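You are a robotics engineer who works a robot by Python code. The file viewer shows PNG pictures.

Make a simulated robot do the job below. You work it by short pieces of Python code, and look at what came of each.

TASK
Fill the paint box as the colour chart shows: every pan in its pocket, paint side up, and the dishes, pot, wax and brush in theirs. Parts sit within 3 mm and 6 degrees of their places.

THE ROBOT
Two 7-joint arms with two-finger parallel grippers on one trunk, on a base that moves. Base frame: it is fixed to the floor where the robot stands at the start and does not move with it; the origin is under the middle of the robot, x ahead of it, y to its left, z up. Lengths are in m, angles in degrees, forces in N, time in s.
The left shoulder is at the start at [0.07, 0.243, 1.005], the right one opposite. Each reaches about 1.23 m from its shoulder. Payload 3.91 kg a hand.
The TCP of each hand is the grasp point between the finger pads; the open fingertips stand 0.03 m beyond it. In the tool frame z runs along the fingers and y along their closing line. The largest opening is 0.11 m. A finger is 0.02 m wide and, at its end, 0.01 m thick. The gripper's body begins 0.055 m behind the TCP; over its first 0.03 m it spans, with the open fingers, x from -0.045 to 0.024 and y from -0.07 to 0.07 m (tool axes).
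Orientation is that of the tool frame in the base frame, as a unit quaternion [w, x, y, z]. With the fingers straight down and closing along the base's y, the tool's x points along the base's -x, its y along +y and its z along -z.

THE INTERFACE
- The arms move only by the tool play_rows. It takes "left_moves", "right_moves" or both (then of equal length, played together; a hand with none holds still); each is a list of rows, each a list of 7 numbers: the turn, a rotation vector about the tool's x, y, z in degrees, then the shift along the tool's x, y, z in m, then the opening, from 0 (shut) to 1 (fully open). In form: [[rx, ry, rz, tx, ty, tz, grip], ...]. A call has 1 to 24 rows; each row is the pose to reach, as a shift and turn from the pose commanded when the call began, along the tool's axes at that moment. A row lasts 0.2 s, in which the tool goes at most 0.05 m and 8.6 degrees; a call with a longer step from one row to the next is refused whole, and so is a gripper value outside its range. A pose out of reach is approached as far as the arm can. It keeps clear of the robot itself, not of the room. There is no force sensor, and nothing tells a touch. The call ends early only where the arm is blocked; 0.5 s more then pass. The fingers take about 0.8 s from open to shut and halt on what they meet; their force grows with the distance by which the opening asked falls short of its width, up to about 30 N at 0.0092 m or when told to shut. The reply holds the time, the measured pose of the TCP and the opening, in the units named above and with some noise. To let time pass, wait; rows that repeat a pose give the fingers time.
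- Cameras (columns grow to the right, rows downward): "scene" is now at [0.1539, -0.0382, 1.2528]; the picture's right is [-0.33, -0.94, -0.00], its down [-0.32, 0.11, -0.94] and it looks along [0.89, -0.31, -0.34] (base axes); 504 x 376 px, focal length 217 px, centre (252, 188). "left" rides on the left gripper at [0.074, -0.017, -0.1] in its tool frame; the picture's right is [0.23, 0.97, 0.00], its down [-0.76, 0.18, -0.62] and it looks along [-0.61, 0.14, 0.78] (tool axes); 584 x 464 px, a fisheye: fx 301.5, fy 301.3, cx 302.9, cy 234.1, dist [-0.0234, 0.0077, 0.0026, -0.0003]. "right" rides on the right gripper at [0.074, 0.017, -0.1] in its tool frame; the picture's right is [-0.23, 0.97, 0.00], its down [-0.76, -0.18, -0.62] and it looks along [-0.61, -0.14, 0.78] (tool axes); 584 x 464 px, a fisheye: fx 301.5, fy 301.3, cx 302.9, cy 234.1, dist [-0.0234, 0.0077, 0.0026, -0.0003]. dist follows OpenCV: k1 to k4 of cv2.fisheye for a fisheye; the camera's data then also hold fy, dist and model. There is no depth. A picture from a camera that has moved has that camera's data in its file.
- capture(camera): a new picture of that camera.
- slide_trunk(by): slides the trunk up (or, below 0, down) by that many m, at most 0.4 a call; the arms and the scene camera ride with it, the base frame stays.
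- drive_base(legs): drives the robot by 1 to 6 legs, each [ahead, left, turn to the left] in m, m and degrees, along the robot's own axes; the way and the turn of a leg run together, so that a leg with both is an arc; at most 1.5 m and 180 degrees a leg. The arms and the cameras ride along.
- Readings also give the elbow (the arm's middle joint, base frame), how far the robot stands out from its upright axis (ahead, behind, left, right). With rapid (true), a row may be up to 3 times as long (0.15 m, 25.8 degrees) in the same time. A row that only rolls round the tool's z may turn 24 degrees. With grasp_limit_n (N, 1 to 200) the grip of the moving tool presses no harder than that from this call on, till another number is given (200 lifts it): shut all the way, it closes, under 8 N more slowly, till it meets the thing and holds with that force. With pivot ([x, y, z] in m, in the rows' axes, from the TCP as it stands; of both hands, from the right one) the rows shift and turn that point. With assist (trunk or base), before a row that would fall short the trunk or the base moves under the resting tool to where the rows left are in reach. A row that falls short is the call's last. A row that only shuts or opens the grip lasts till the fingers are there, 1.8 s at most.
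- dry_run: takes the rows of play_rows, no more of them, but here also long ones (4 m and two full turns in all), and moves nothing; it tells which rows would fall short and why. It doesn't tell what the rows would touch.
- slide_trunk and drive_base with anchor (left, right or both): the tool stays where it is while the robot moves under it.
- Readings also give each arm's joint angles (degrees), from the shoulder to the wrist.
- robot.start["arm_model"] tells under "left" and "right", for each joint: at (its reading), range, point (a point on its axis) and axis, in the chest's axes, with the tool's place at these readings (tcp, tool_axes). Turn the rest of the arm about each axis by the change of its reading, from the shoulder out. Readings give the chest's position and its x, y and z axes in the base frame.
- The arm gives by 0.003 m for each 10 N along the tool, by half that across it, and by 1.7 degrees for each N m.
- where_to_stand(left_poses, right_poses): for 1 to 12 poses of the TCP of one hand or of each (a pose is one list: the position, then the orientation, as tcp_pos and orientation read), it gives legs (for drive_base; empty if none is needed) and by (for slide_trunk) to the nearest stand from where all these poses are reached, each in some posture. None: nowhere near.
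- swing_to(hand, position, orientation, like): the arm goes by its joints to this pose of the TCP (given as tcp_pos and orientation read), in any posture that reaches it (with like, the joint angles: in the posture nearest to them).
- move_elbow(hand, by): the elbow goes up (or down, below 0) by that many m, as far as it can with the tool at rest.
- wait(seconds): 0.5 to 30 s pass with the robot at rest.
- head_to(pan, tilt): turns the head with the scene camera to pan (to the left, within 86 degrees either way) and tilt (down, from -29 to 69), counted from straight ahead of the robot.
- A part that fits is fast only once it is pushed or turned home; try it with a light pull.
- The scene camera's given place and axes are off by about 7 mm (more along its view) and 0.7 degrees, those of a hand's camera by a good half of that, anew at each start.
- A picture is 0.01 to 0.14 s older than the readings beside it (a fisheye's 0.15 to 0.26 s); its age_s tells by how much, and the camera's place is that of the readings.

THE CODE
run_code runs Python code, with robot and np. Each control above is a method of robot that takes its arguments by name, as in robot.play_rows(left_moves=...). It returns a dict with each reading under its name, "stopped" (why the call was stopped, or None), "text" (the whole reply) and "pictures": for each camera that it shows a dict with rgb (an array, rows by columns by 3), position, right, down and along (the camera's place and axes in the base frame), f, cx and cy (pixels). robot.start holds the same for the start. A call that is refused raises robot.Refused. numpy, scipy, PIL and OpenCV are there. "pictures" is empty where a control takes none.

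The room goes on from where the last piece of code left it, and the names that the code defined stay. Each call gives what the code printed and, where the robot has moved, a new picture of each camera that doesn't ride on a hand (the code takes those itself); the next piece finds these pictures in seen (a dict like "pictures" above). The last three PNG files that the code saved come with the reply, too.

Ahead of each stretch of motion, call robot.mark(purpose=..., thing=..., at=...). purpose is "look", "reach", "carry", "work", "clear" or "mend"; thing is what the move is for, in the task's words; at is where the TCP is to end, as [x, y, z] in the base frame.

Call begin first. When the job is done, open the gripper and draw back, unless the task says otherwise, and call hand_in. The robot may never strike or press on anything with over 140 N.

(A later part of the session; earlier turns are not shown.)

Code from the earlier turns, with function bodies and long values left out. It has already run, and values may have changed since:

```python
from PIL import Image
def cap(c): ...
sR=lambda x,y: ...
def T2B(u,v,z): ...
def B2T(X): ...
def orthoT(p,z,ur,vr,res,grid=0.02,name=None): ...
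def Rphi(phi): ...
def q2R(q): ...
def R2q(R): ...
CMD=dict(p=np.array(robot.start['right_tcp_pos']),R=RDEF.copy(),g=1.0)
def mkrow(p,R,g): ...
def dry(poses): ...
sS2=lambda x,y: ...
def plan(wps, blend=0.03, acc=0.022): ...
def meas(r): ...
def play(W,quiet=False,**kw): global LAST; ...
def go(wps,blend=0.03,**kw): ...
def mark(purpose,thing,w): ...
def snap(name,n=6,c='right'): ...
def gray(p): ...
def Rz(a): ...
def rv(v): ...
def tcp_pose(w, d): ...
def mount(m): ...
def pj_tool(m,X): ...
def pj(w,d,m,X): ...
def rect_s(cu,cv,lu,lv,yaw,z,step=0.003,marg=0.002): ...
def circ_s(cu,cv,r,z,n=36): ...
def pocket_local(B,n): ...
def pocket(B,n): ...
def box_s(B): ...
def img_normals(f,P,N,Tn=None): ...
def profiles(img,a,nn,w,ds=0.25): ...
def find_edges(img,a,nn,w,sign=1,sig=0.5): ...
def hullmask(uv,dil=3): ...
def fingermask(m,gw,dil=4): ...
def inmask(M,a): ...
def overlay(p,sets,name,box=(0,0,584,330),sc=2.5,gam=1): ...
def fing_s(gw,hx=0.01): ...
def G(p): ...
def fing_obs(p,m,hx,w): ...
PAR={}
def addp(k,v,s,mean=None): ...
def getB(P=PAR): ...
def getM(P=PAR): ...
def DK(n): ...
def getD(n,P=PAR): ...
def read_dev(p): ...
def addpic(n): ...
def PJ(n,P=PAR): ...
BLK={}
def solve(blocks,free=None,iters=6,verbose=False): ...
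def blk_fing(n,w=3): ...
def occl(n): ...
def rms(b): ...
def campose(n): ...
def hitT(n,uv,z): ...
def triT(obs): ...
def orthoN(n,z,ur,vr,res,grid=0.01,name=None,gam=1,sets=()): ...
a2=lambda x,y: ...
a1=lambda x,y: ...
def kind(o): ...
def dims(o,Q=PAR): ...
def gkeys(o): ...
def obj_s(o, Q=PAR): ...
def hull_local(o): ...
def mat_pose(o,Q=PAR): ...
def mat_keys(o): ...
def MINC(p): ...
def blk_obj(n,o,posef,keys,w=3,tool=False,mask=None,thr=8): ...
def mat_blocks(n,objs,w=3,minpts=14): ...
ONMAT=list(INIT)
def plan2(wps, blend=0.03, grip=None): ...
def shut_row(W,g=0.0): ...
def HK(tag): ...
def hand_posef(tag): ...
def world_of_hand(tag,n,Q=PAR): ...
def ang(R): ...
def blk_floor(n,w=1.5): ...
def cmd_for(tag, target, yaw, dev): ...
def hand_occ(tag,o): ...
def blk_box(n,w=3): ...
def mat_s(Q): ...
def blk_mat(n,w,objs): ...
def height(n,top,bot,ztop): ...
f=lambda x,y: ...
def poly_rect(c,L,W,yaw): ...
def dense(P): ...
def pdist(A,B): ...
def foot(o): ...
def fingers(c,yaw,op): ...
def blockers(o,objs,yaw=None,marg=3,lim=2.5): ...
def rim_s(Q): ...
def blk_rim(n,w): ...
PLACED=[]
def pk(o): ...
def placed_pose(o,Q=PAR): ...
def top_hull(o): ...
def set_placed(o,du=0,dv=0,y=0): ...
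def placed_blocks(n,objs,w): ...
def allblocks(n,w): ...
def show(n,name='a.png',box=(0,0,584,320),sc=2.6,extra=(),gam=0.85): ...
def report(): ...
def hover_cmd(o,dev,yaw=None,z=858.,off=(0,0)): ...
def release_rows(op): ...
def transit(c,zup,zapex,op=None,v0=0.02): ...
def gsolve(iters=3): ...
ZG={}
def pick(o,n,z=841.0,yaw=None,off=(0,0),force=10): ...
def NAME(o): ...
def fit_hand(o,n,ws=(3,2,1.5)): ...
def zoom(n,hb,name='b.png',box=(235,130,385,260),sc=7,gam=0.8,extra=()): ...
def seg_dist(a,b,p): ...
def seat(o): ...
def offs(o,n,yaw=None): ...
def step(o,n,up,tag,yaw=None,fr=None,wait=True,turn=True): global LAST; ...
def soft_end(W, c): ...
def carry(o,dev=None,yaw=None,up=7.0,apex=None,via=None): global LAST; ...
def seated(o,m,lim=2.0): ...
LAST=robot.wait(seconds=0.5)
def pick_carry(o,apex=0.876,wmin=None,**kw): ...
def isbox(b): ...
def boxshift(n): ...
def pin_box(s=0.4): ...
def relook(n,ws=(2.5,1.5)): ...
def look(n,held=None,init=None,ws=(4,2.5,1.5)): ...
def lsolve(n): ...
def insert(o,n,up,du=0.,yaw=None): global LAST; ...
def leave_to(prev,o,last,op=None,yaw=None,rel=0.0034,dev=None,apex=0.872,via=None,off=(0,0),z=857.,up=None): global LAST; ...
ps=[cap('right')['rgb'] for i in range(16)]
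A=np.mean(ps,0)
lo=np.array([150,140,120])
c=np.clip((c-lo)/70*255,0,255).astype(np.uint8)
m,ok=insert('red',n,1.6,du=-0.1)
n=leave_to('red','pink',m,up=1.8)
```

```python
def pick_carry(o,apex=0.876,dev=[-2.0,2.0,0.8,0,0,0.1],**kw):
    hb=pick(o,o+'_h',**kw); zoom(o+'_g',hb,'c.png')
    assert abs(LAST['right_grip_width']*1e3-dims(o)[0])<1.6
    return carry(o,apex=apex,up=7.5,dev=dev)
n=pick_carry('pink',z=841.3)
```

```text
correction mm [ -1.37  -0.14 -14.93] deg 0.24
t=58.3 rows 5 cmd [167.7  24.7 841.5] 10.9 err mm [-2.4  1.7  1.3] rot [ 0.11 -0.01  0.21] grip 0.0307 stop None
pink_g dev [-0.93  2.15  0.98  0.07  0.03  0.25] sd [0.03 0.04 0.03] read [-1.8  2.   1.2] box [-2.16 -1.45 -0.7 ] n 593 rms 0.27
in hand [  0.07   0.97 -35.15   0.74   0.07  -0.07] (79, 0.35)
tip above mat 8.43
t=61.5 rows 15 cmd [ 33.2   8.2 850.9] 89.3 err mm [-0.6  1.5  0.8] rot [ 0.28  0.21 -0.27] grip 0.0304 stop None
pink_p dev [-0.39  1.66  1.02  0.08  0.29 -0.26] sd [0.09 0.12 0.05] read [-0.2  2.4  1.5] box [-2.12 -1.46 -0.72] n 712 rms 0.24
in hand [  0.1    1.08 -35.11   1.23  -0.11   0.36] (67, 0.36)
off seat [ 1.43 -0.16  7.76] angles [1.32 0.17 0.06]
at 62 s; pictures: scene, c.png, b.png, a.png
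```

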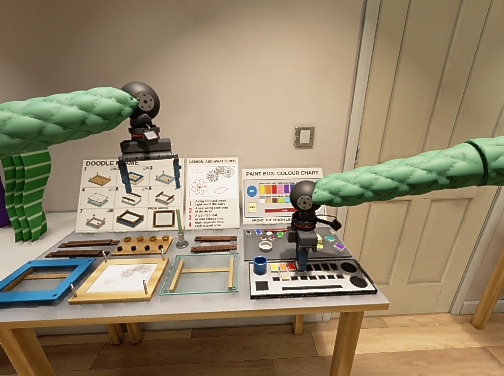

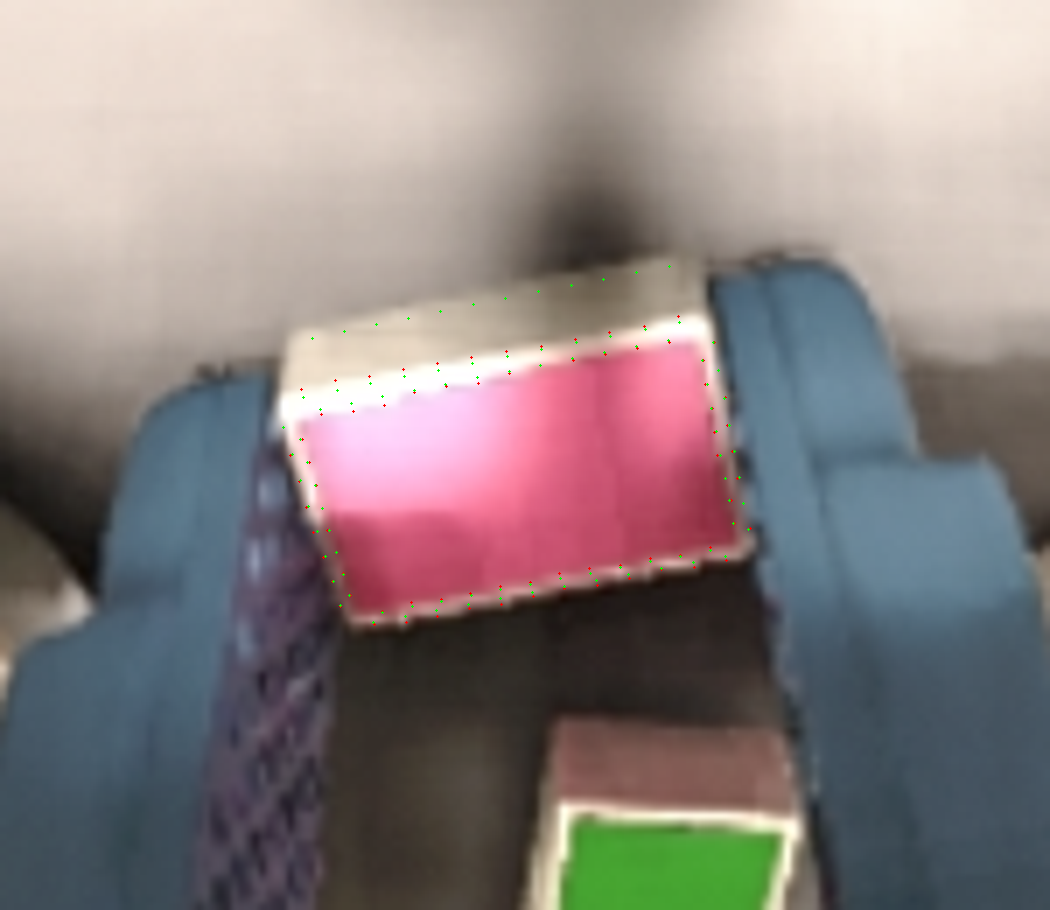

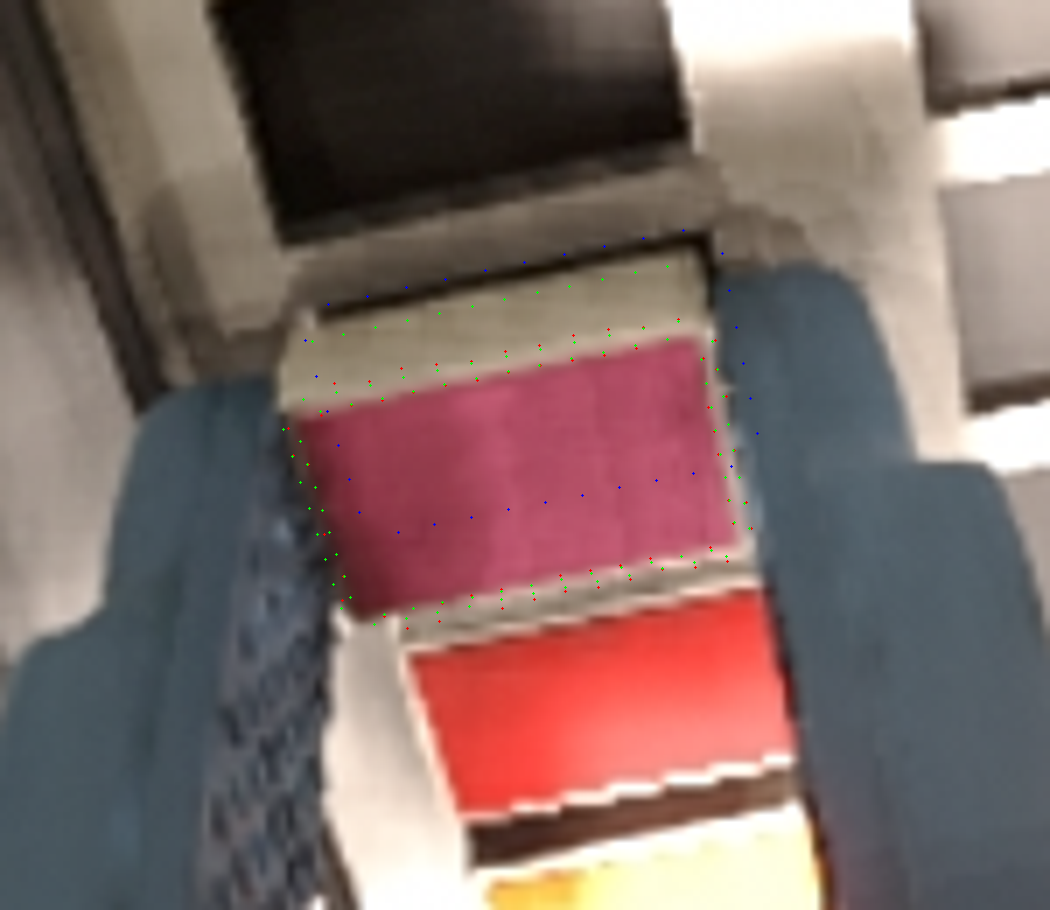

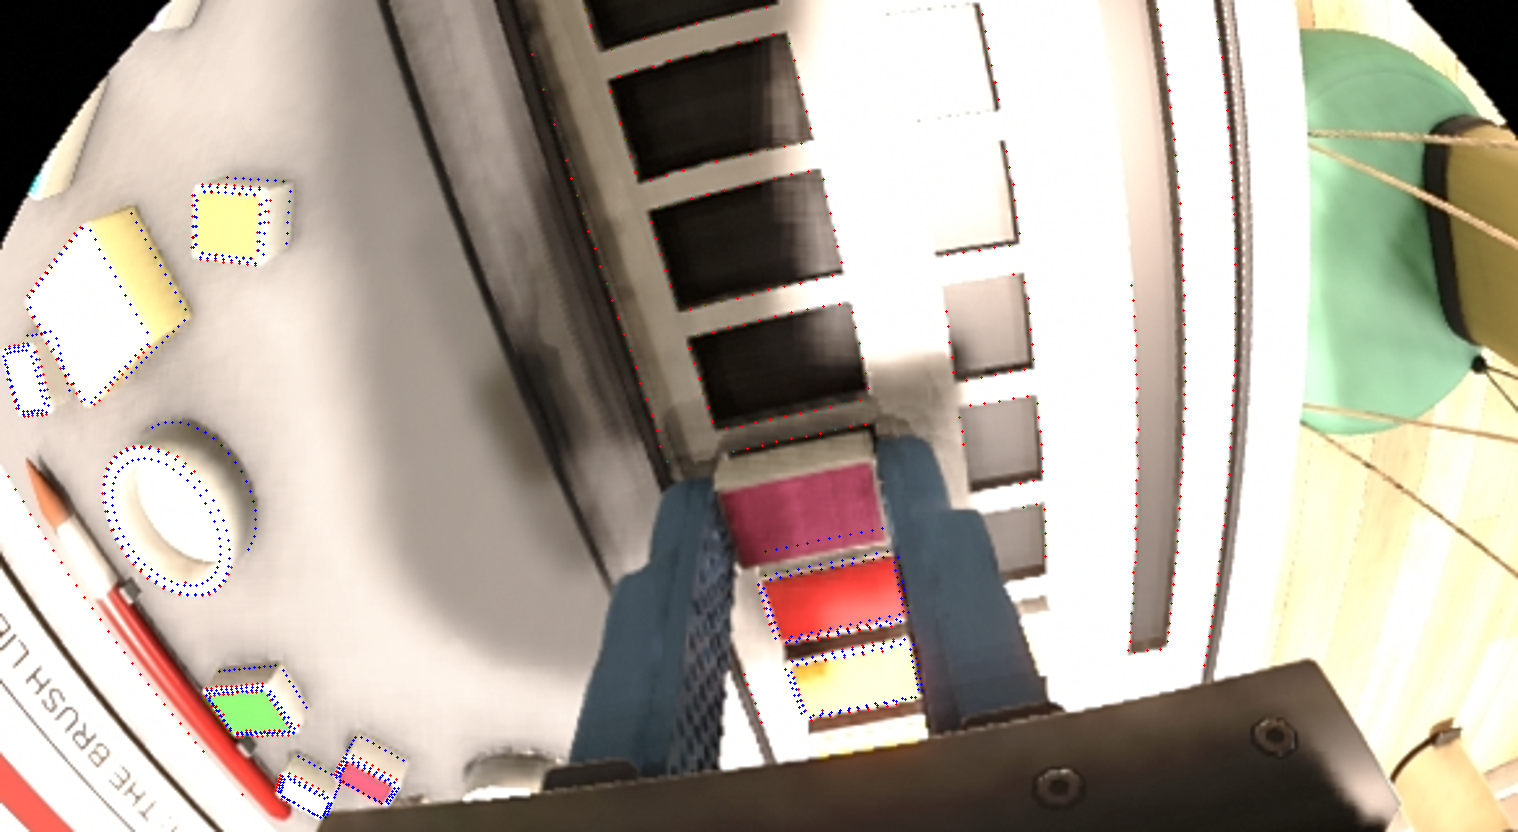

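```python
def place(o,n,up,du=0.,yaw=None,lim=1.0):
    d,a=offs(o,n,yaw)
    if np.hypot(d[0]-du,d[1])>lim:
        n=step(o,n,6.3,'m',yaw=yaw,turn=kind(o) in('pan','wax'))
    return insert(o,n,up,du,yaw)
m,ok=place('pink',n,1.0,du=-0.1)
```

```text
t=62.7 rows 2 cmd [ 31.8   8.3 849.4] 89.3 err mm [-1.4  2.2  0.3] rot [ 0.28  0.21 -0.27] grip 0.0304 stop None
pink_m dev [-1.08  2.23  0.83  0.07  0.29 -0.27] sd [0.1  0.13 0.05] read [-0.7  2.5  0.5] box [-2.13 -1.42 -0.73] n 666 rms 0.21
in hand [  0.08   1.07 -35.13   1.16  -0.03   0.31] (67, 0.37)
off seat [-0.7   0.51  6.09] angles [1.23 0.24 0.03]
t=64.1 rows 3 cmd [ 32.4   7.8 844.3] 89.3 err mm [-1.5  1.9  0.8] rot [ 0.28  0.21 -0.27] grip 0.0304 stop None
pink_s dev [-1.21  1.97  1.36  0.17  0.27 -0.23] sd [0.1  0.13 0.05] read [-1.5  2.   1.3] box [-2.13 -1.4  -0.74] n 629 rms 0.22
in hand [  0.05   0.81 -35.15   0.12   0.03   0.12] (70, 0.29)
off seat [-0.25 -0.47  1.51] angles [ 0.29  0.3  -0.1 ]
in pocket
at 65 s; pictures: scene, b.png
```

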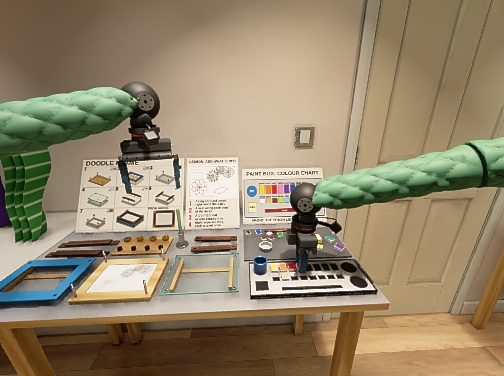

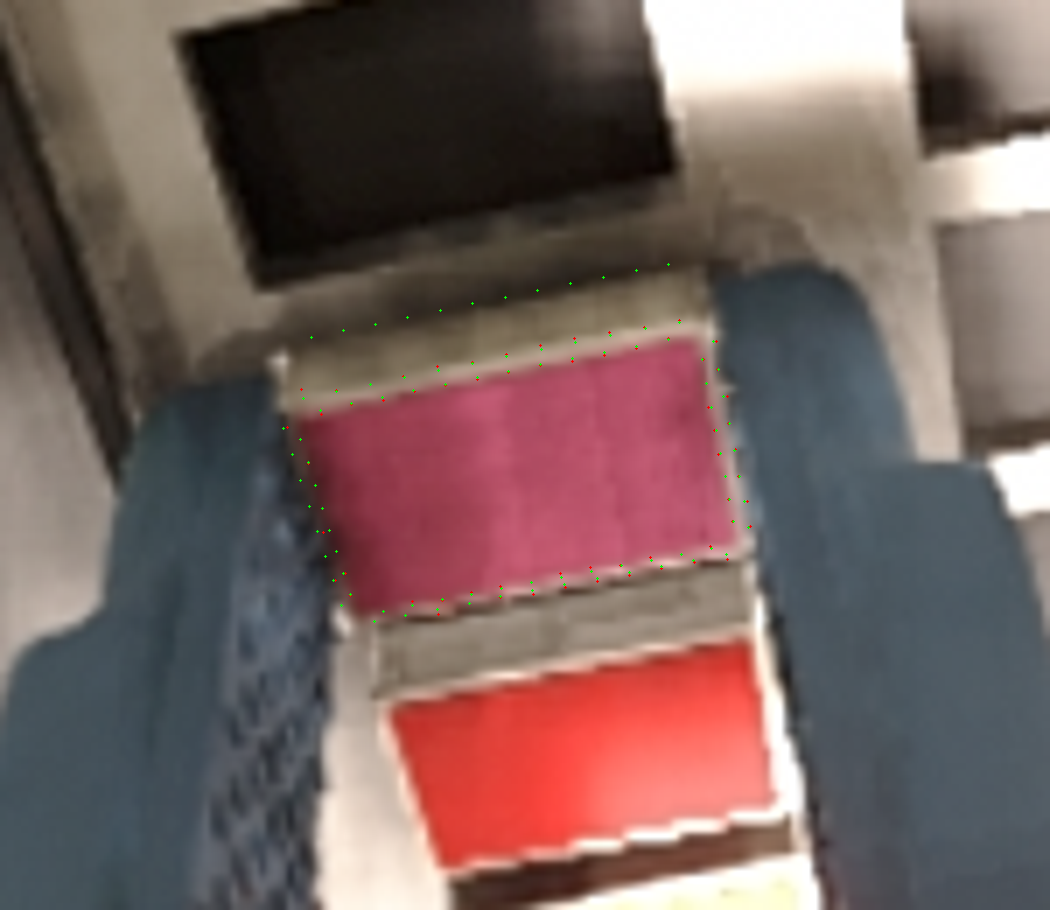

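```python
def pdist2(A,B): return min(pdist(A,B),pdist(B,A))
def best_grasp(o,objs,alt=False):
    yaw=PAR[o+'.y']+(90 if alt else 0); L=dims(o)[1 if alt else 0]; c=mat_pose(o)[0][:2]; res=[]
    near=[x for x in objs if x!=o and pdist2(foot(o),foot(x))<22]
    for lat in [-4,-2,0,2,4]:
        cc=c+Rz(yaw)[:2,1]*lat; cl=[]
        for s in (0,1):
            mx=0
            for mg in np.arange(0,8.1,0.5):
                f=fingers(cc,yaw,L+2*mg)[s]
                if all(pdist2(f,foot(x))>0 for x in near): mx=mg
                else: break
            cl.append(mx)
        res.append((lat,cl))
    return res
allo=ONMAT+['brush','rest1','rest2']
for o in ['wine','brown','white','sky','green']:
    for alt in (False,True): print(o,alt,[(l,list(map(float,c))) for l,c in best_grasp(o,allo,alt)])
orthoN('red_h',0.8165,(0.16,0.27),(0.04,0.14),0.0001,name='a.png',gam=0.7,sets=[(dense(f),'lime') for f in fingers(mat_pose('wine')[0][:2],PAR['wine.y'],21)])
```

```text
wine False [(-4, [3.0, 8.0]), (-2, [3.0, 8.0]), (0, [3.0, 8.0]), (2, [2.5, 8.0]), (4, [0.0, 8.0])]
wine True [(-4, [0.0, 6.5]), (-2, [0.0, 6.5]), (0, [0.0, 6.5]), (2, [0.0, 6.5]), (4, [8.0, 6.5])]
brown False [(-4, [0.0, 8.0]), (-2, [0.0, 8.0]), (0, [0.0, 8.0]), (2, [0.0, 8.0]), (4, [0.0, 8.0])]
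brown True [(-4, [8.0, 7.0]), (-2, [8.0, 7.0]), (0, [8.0, 7.0]), (2, [8.0, 7.0]), (4, [8.0, 7.0])]
white False [(-4, [0.0, 8.0]), (-2, [0.0, 3.5]), (0, [0.0, 3.0]), (2, [0.0, 3.0]), (4, [0.0, 3.0])]
white True [(-4, [7.0, 0.0]), (-2, [7.0, 0.0]), (0, [7.0, 0.0]), (2, [7.0, 0.0]), (4, [7.0, 0.0])]
sky False [(-4, [8.0, 3.0]), (-2, [8.0, 4.0]), (0, [8.0, 5.5]), (2, [8.0, 6.5]), (4, [8.0, 7.5])]
sky True [(-4, [3.0, 8.0]), (-2, [5.0, 8.0]), (0, [8.0, 8.0]), (2, [8.0, 8.0]), (4, [8.0, 8.0])]
green False [(-4, [0.0, 8.0]), (-2, [0.0, 8.0]), (0, [0.0, 8.0]), (2, [0.0, 8.0]), (4, [0.0, 8.0])]
green True [(-4, [8.0, 8.0]), (-2, [8.0, 8.0]), (0, [8.0, 8.0]), (2, [8.0, 8.0]), (4, [8.0, 8.0])]
at 65 s; pictures: a.png
```

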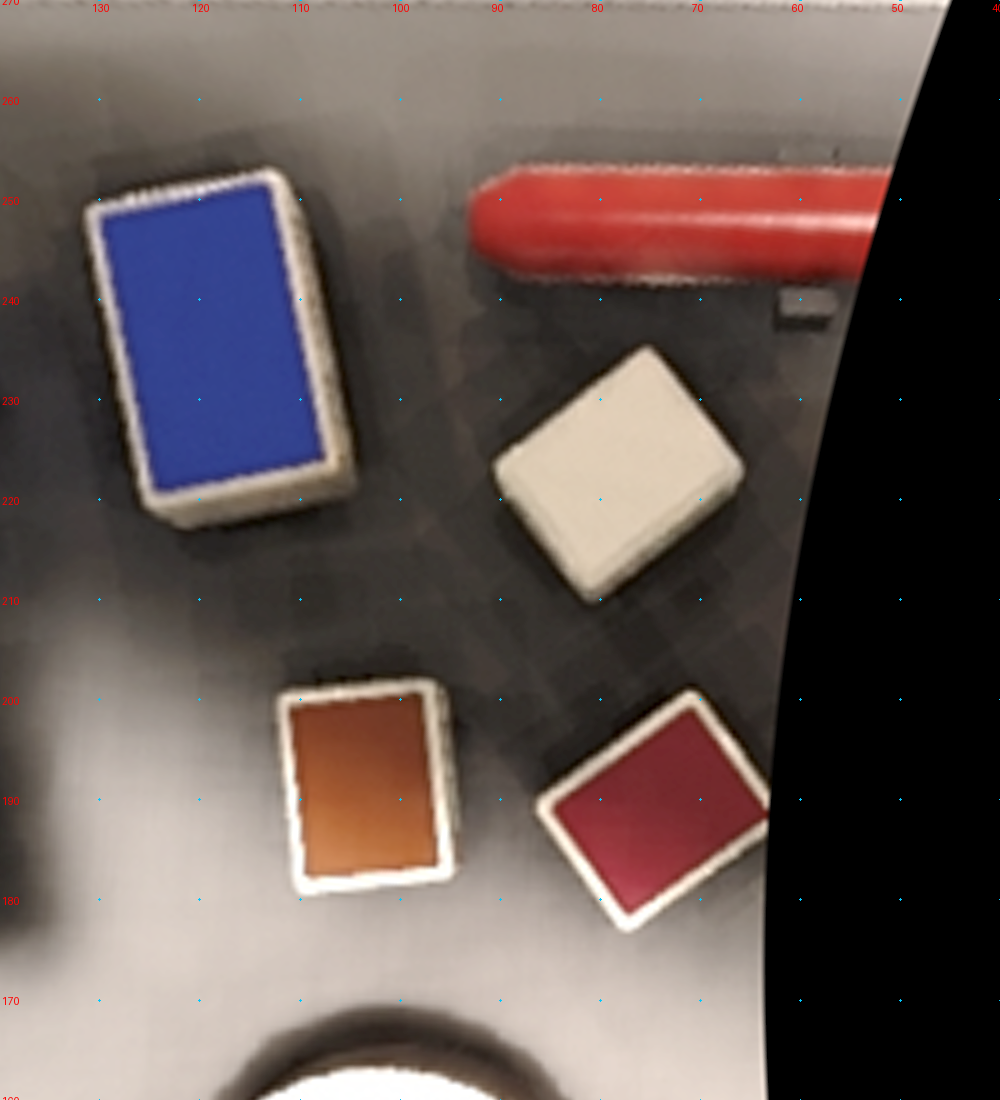

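```python
def leave_to(prev,o,last,op=None,yaw=None,rel=0.0034,dev=None,apex=0.872,via=None,off=(0,0),z=856.,up=None,tight=False):
    global LAST
    w=CMD['w'].copy(); pre=[]
    if prev!='brush':
        d,a=offs(prev,last); set_placed(prev,np.clip(d[0],-.5,.5),np.clip(d[1],-.5,.5),0)
        if up is not None and d[2]-up>0.6: w[2]-=(d[2]-up)*1e-3; pre=[w.copy()]
    w[4]=LAST['right_grip_width']+rel
    mark('clear',NAME(prev),w[:3]+[0,0,0.02]); r=play(pre+[w],quiet=True); print('released at',r['right_grip_width'])
    op=(dims(o)[0]+7.0)*1e-3 if op is None else op
    dev=np.array([-1.2,1.8,0.6,0,0,0.1]) if dev is None else np.array(dev)
    c=hover_cmd(o,dev,yaw,z,off)
    wps=[(w[0],w[1],apex,w[3],0,0.025)]
    if via is not None: wps.append((via[0],via[1],apex,(w[3]+c[3])/2,0,0.045))
    wps+=[(c[0],c[1],max(apex-0.004,0.87),c[3],0,0.045),(c[0],c[1],c[2]+0.005,c[3],0,0.014)]
    W=plan2(wps,blend=[0.014]+([0.04] if via is not None else [])+[0.014])
    i=np.argmax(W[:,2]>0.858)
    if abs(op-w[4])>=0.0033: W[i+1:,4]=op
    W=soft_end(W,c)
    mark('reach',NAME(o),np.r_[c[:2],0.841]); play(W)
    if tight: LAST=robot.wait(seconds=0.5)
    n=o+'_h'; look(n); lsolve(n)
    if o!='brush':
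        show(n); print(o,np.round([PAR[k] for k in mat_keys(o)],2),[(b['o'],rms(b)) for b in BLK[n] if b.get('o') in(prev,o)])
    return n
def pick(o,n,z=841.0,yaw=None,off=(0,0),force=10):
    dev=getD(n); c=hover_cmd(o,dev,yaw,z,off); w0=CMD['w'].copy()
    print('correction mm',np.round((c[:3]-w0[:3])*1e3,2),'deg',round(c[3]-w0[3],2))
    mark('reach',NAME(o),c)
    W=[]
    for fz,fl in ([(0.3,1),(0.75,1),(1,1)] if w0[2]-c[2]>0.011 else [(0.2,1),(0.7,1),(1,1)]):
        w=w0.copy(); w[:2]+=(c[:2]-w0[:2])*fl; w[3]+=(c[3]-w0[3])*fl; w[2]+=(c[2]-w0[2])*fz; W.append(w)
    play(shut_row(np.array(W)),grasp_limit_n=force)
    ONMAT.remove(o); g=o+'_g'
    for k,v,s_ in zip(HK(o),[0,-off[1],PAR['zmat']-z,0,0,0],[0.4,1.5,0.3,0.4,0.4,1.5]): addp(k,v,s_)
    look(g,held=o,init=dev,ws=(3,2,1.5))
    zt=CMD['w'][2]*1e3+getD(g)[2]; ZG[o]=zt
    addp(o+'.h2',PAR['zmat']-zt,0.15)
    hb=fit_hand(o,g); print('TCP z at grasp %.2f'%zt)
    return hb
n=leave_to('pink','wine',m,up=1.5,op=0.0208,off=(-1.0,-1.0),z=851,tight=True)
```

```text
released at 0.0333
t=67.5 rows 9 cmd [189.9  70.9 850.4] 125.5 err mm [-1.8  1.7 -0.1] rot [ 0.    0.   -0.17] grip 0.0206 stop None
wine_h dev [-1.35  2.37 -0.25 -0.07  0.01 -0.27] sd [0.04 0.04 0.06] read [-1.8  2.   0.2] box [-2.03 -1.36 -0.72] n 487 rms 0.20
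wine [188.98  74.11  35.66 807.29] [('wine', (36, 0.5))]
at 68 s; pictures: scene, a.png
```

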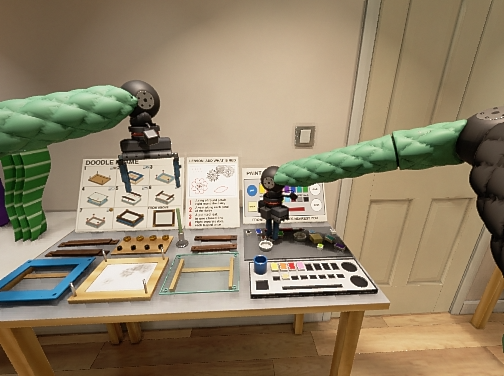

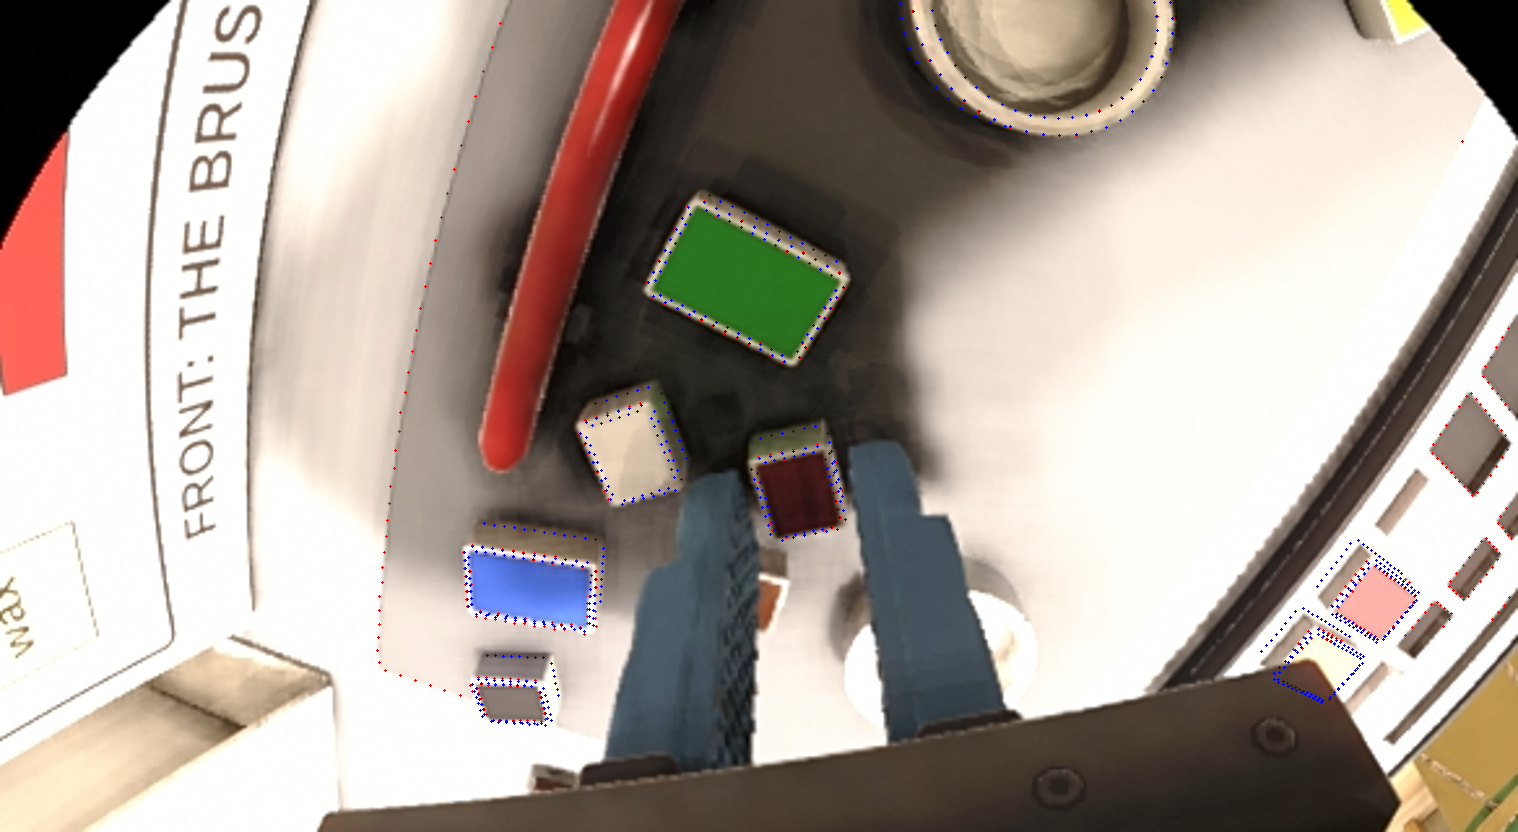

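```python
n=pick_carry('wine',z=840.9,off=(-0.9,-1.0),dev=[-1.7,1.9,0.8,0,0,0.1])
```

```text
correction mm [ 0.24 -0.51 -9.25] deg 0.38
t=69.7 rows 4 cmd [190.2  70.4 841.1] 125.9 err mm [-0.9  1.5 -1. ] rot [ 0.29  0.22 -0.14] grip 0.0156 stop None
wine_g dev [-2.14  1.95 -0.11  0.07  0.29 -0.13] sd [0.04 0.04 0.06] read [-1.1  2.  -0.1] box [-1.99 -1.34 -0.69] n 380 rms 0.20
in hand [  0.25   0.61 -33.68   0.28  -0.05  -0.8 ] (47, 0.47)
TCP z at grasp 841.04
t=72.3 rows 11 cmd [ -8.8 -42.7 849.4] 90.0 err mm [-2.   0.5  0.1] rot [ 0.07 -0.09  0.15] grip 0.0156 stop None
wine_p dev [-1.2   1.86  0.72  0.16 -0.01  0.12] sd [0.12 0.15 0.07] read [-1.5  1.7  0.8] box [-1.89 -1.34 -0.79] n 634 rms 0.23
in hand [  0.26   0.67 -33.68   0.25  -0.05  -0.4 ] (51, 0.38)
off seat [0.49 0.1  7.42] angles [ 0.41 -0.06  0.41]
at 73 s; pictures: scene, c.png, b.png, a.png
```

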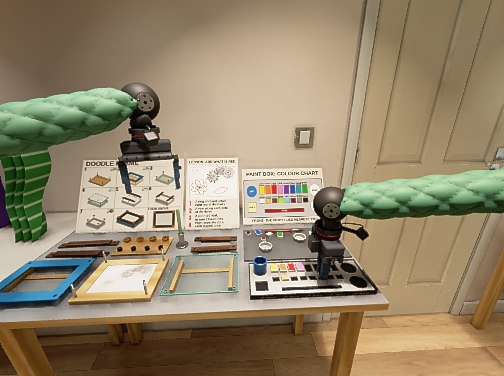

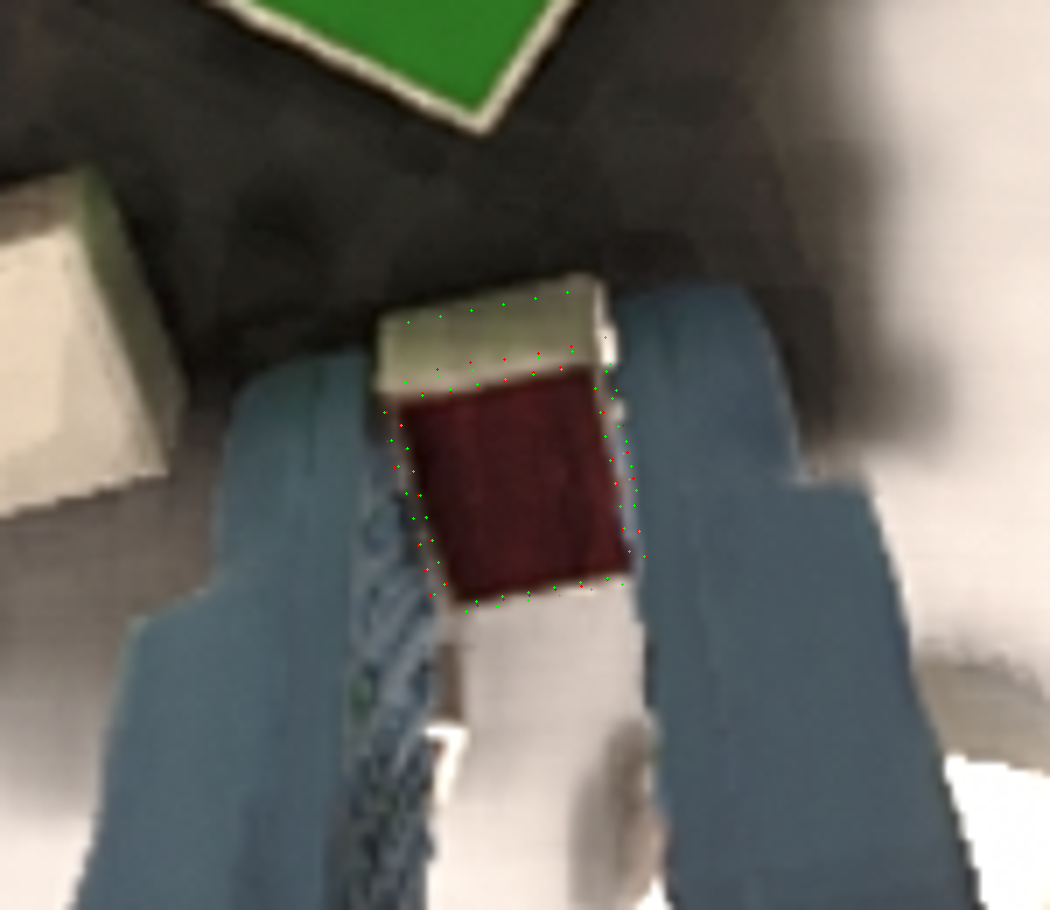

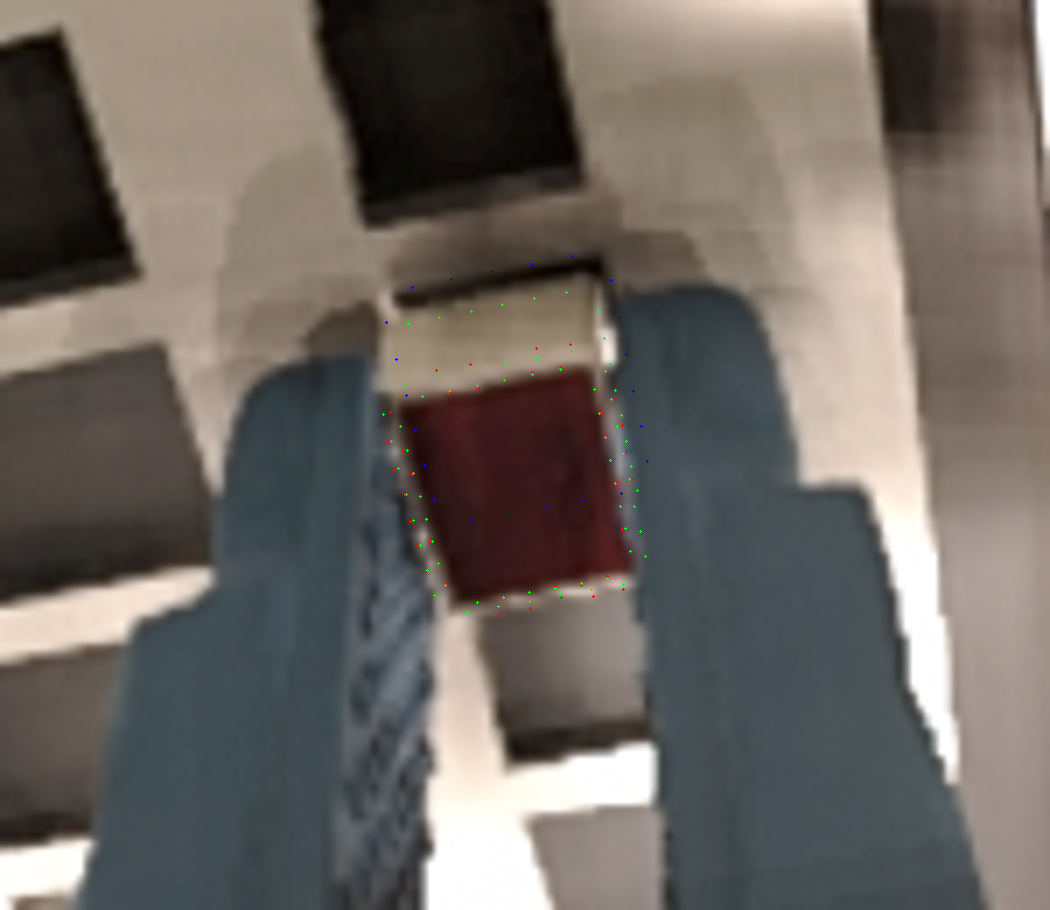

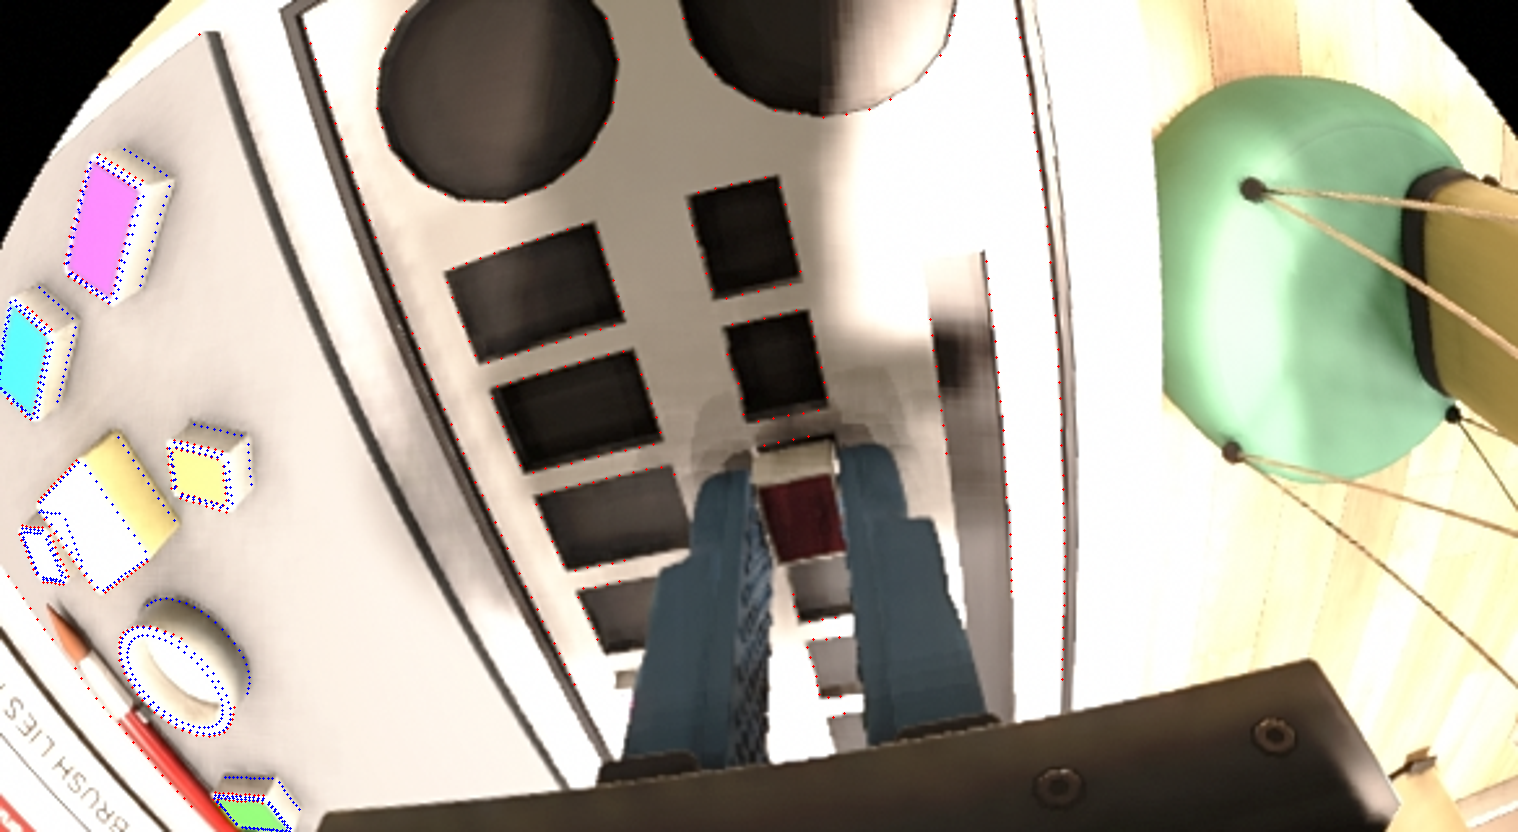

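```python
m,ok=place('wine',n,0.8,du=0.1); assert ok
n=leave_to('wine','lime',m,up=1.0,rel=0.004,op=0.0235)
```

```text
t=73.9 rows 3 cmd [ -9.2 -42.8 842.8] 90.0 err mm [-0.8  1.5 -0.1] rot [ 0.07 -0.09  0.15] grip 0.0156 stop None
wine_s dev [-1.58  2.11  0.56  0.03 -0.04  0.1 ] sd [0.12 0.16 0.07] read [-1.3  2.4  0.4] box [-2.05 -1.4  -0.78] n 573 rms 0.23
in hand [  0.27   0.62 -33.67   0.33  -0.04  -0.8 ] (53, 0.35)
off seat [-0.11  0.19  0.65] angles [ 0.36 -0.08  0.09]
in pocket
released at 0.0198
t=77.7 rows 12 cmd [129.5 -85.9 855.4] 149.0 err mm [ 0.2  2.3 -0.4] rot [ 0.11 -0.05 -0.26] grip 0.0235 stop None
lime_h dev [-0.68  2.69  0.93  0.08 -0.01 -0.11] sd [0.04 0.03 0.06] read [-0.2  2.8 -0.2] box [-1.88 -0.89 -0.79] n 753 rms 0.33
lime [128.3  -84.13  59.06 807.29] [('lime', (50, 0.32))]
at 78 s; pictures: scene, b.png, a.png
```

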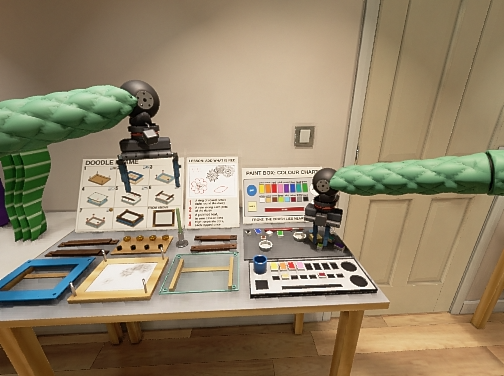

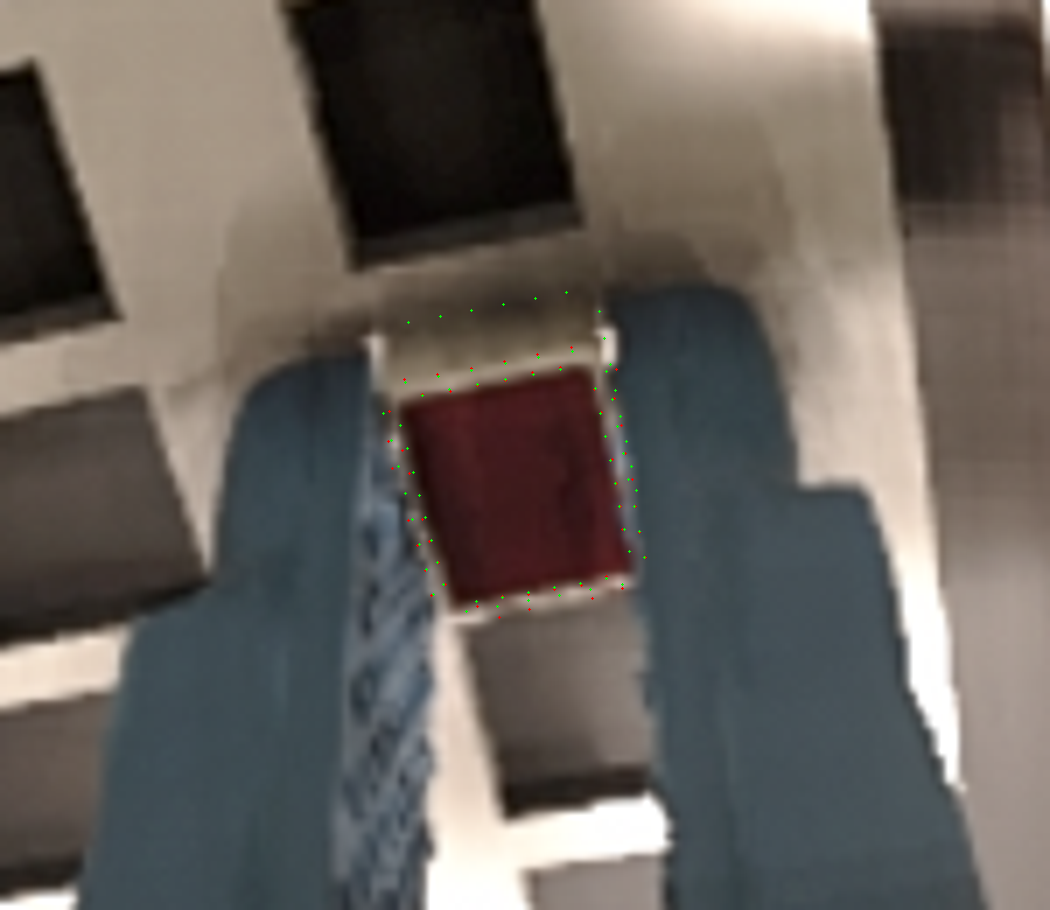

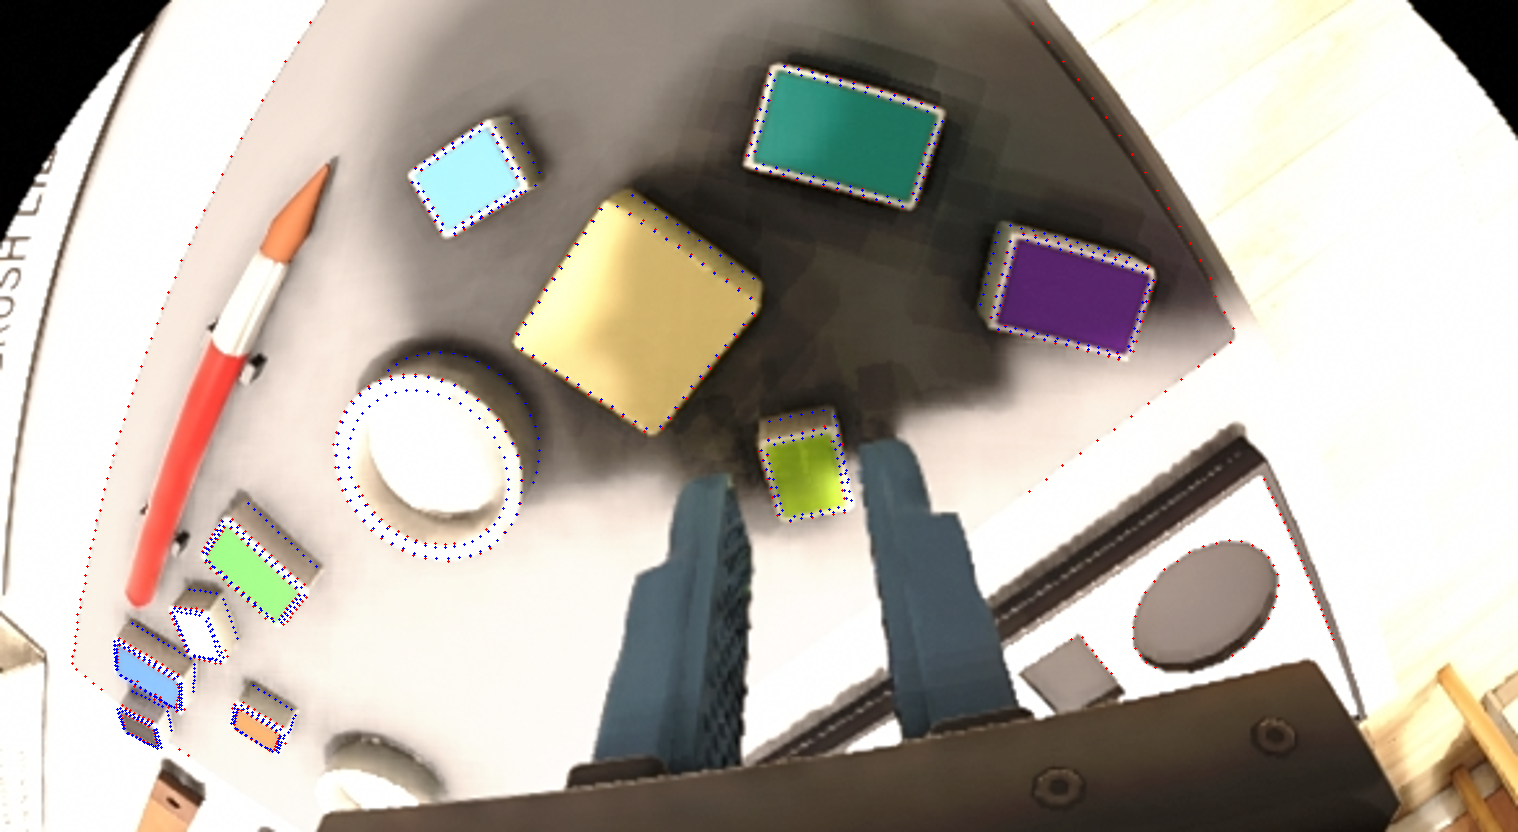

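```python
PAR['Bv']=-1.4; PAR['Bu']=-2.05
n=pick_carry('lime',z=841.0,dev=[-1.7,2.0,0.8,0,0,0.1])
```

```text
correction mm [ -0.5   -0.89 -15.33] deg 0.19
t=79.7 rows 4 cmd [129.  -86.8 840.1] 149.2 err mm [-0.1  1.8 -0.7] rot [0.2  0.16 0.06] grip 0.0155 stop None
lime_g dev [-0.2   2.28 -0.76  0.25  0.18  0.16] sd [0.03 0.03 0.05] read [ 0.3  1.9 -0.4] box [-1.92 -0.68 -0.68] n 691 rms 0.32
in hand [  0.17   0.76 -31.98   0.31   0.02  -0.42] (53, 0.26)
TCP z at grasp 839.31
t=82.5 rows 13 cmd [ -8.    9.6 847.7] 89.6 err mm [-1.1  1.6  0.7] rot [-0.05  0.25  0.26] grip 0.0154 stop None
lime_p dev [-1.54  2.31  0.82 -0.09  0.32  0.2 ] sd [0.24 0.24 0.07] read [-1.1  2.   1.3] box [-2.23 -1.18 -0.8 ] n 557 rms 0.19
in hand [  0.23   0.85 -32.01   0.18   0.07  -1.01] (51, 0.44)
off seat [0.32 0.83 7.48] angles [ 0.08  0.38 -0.49]
at 83 s; pictures: scene, c.png, b.png, a.png
```

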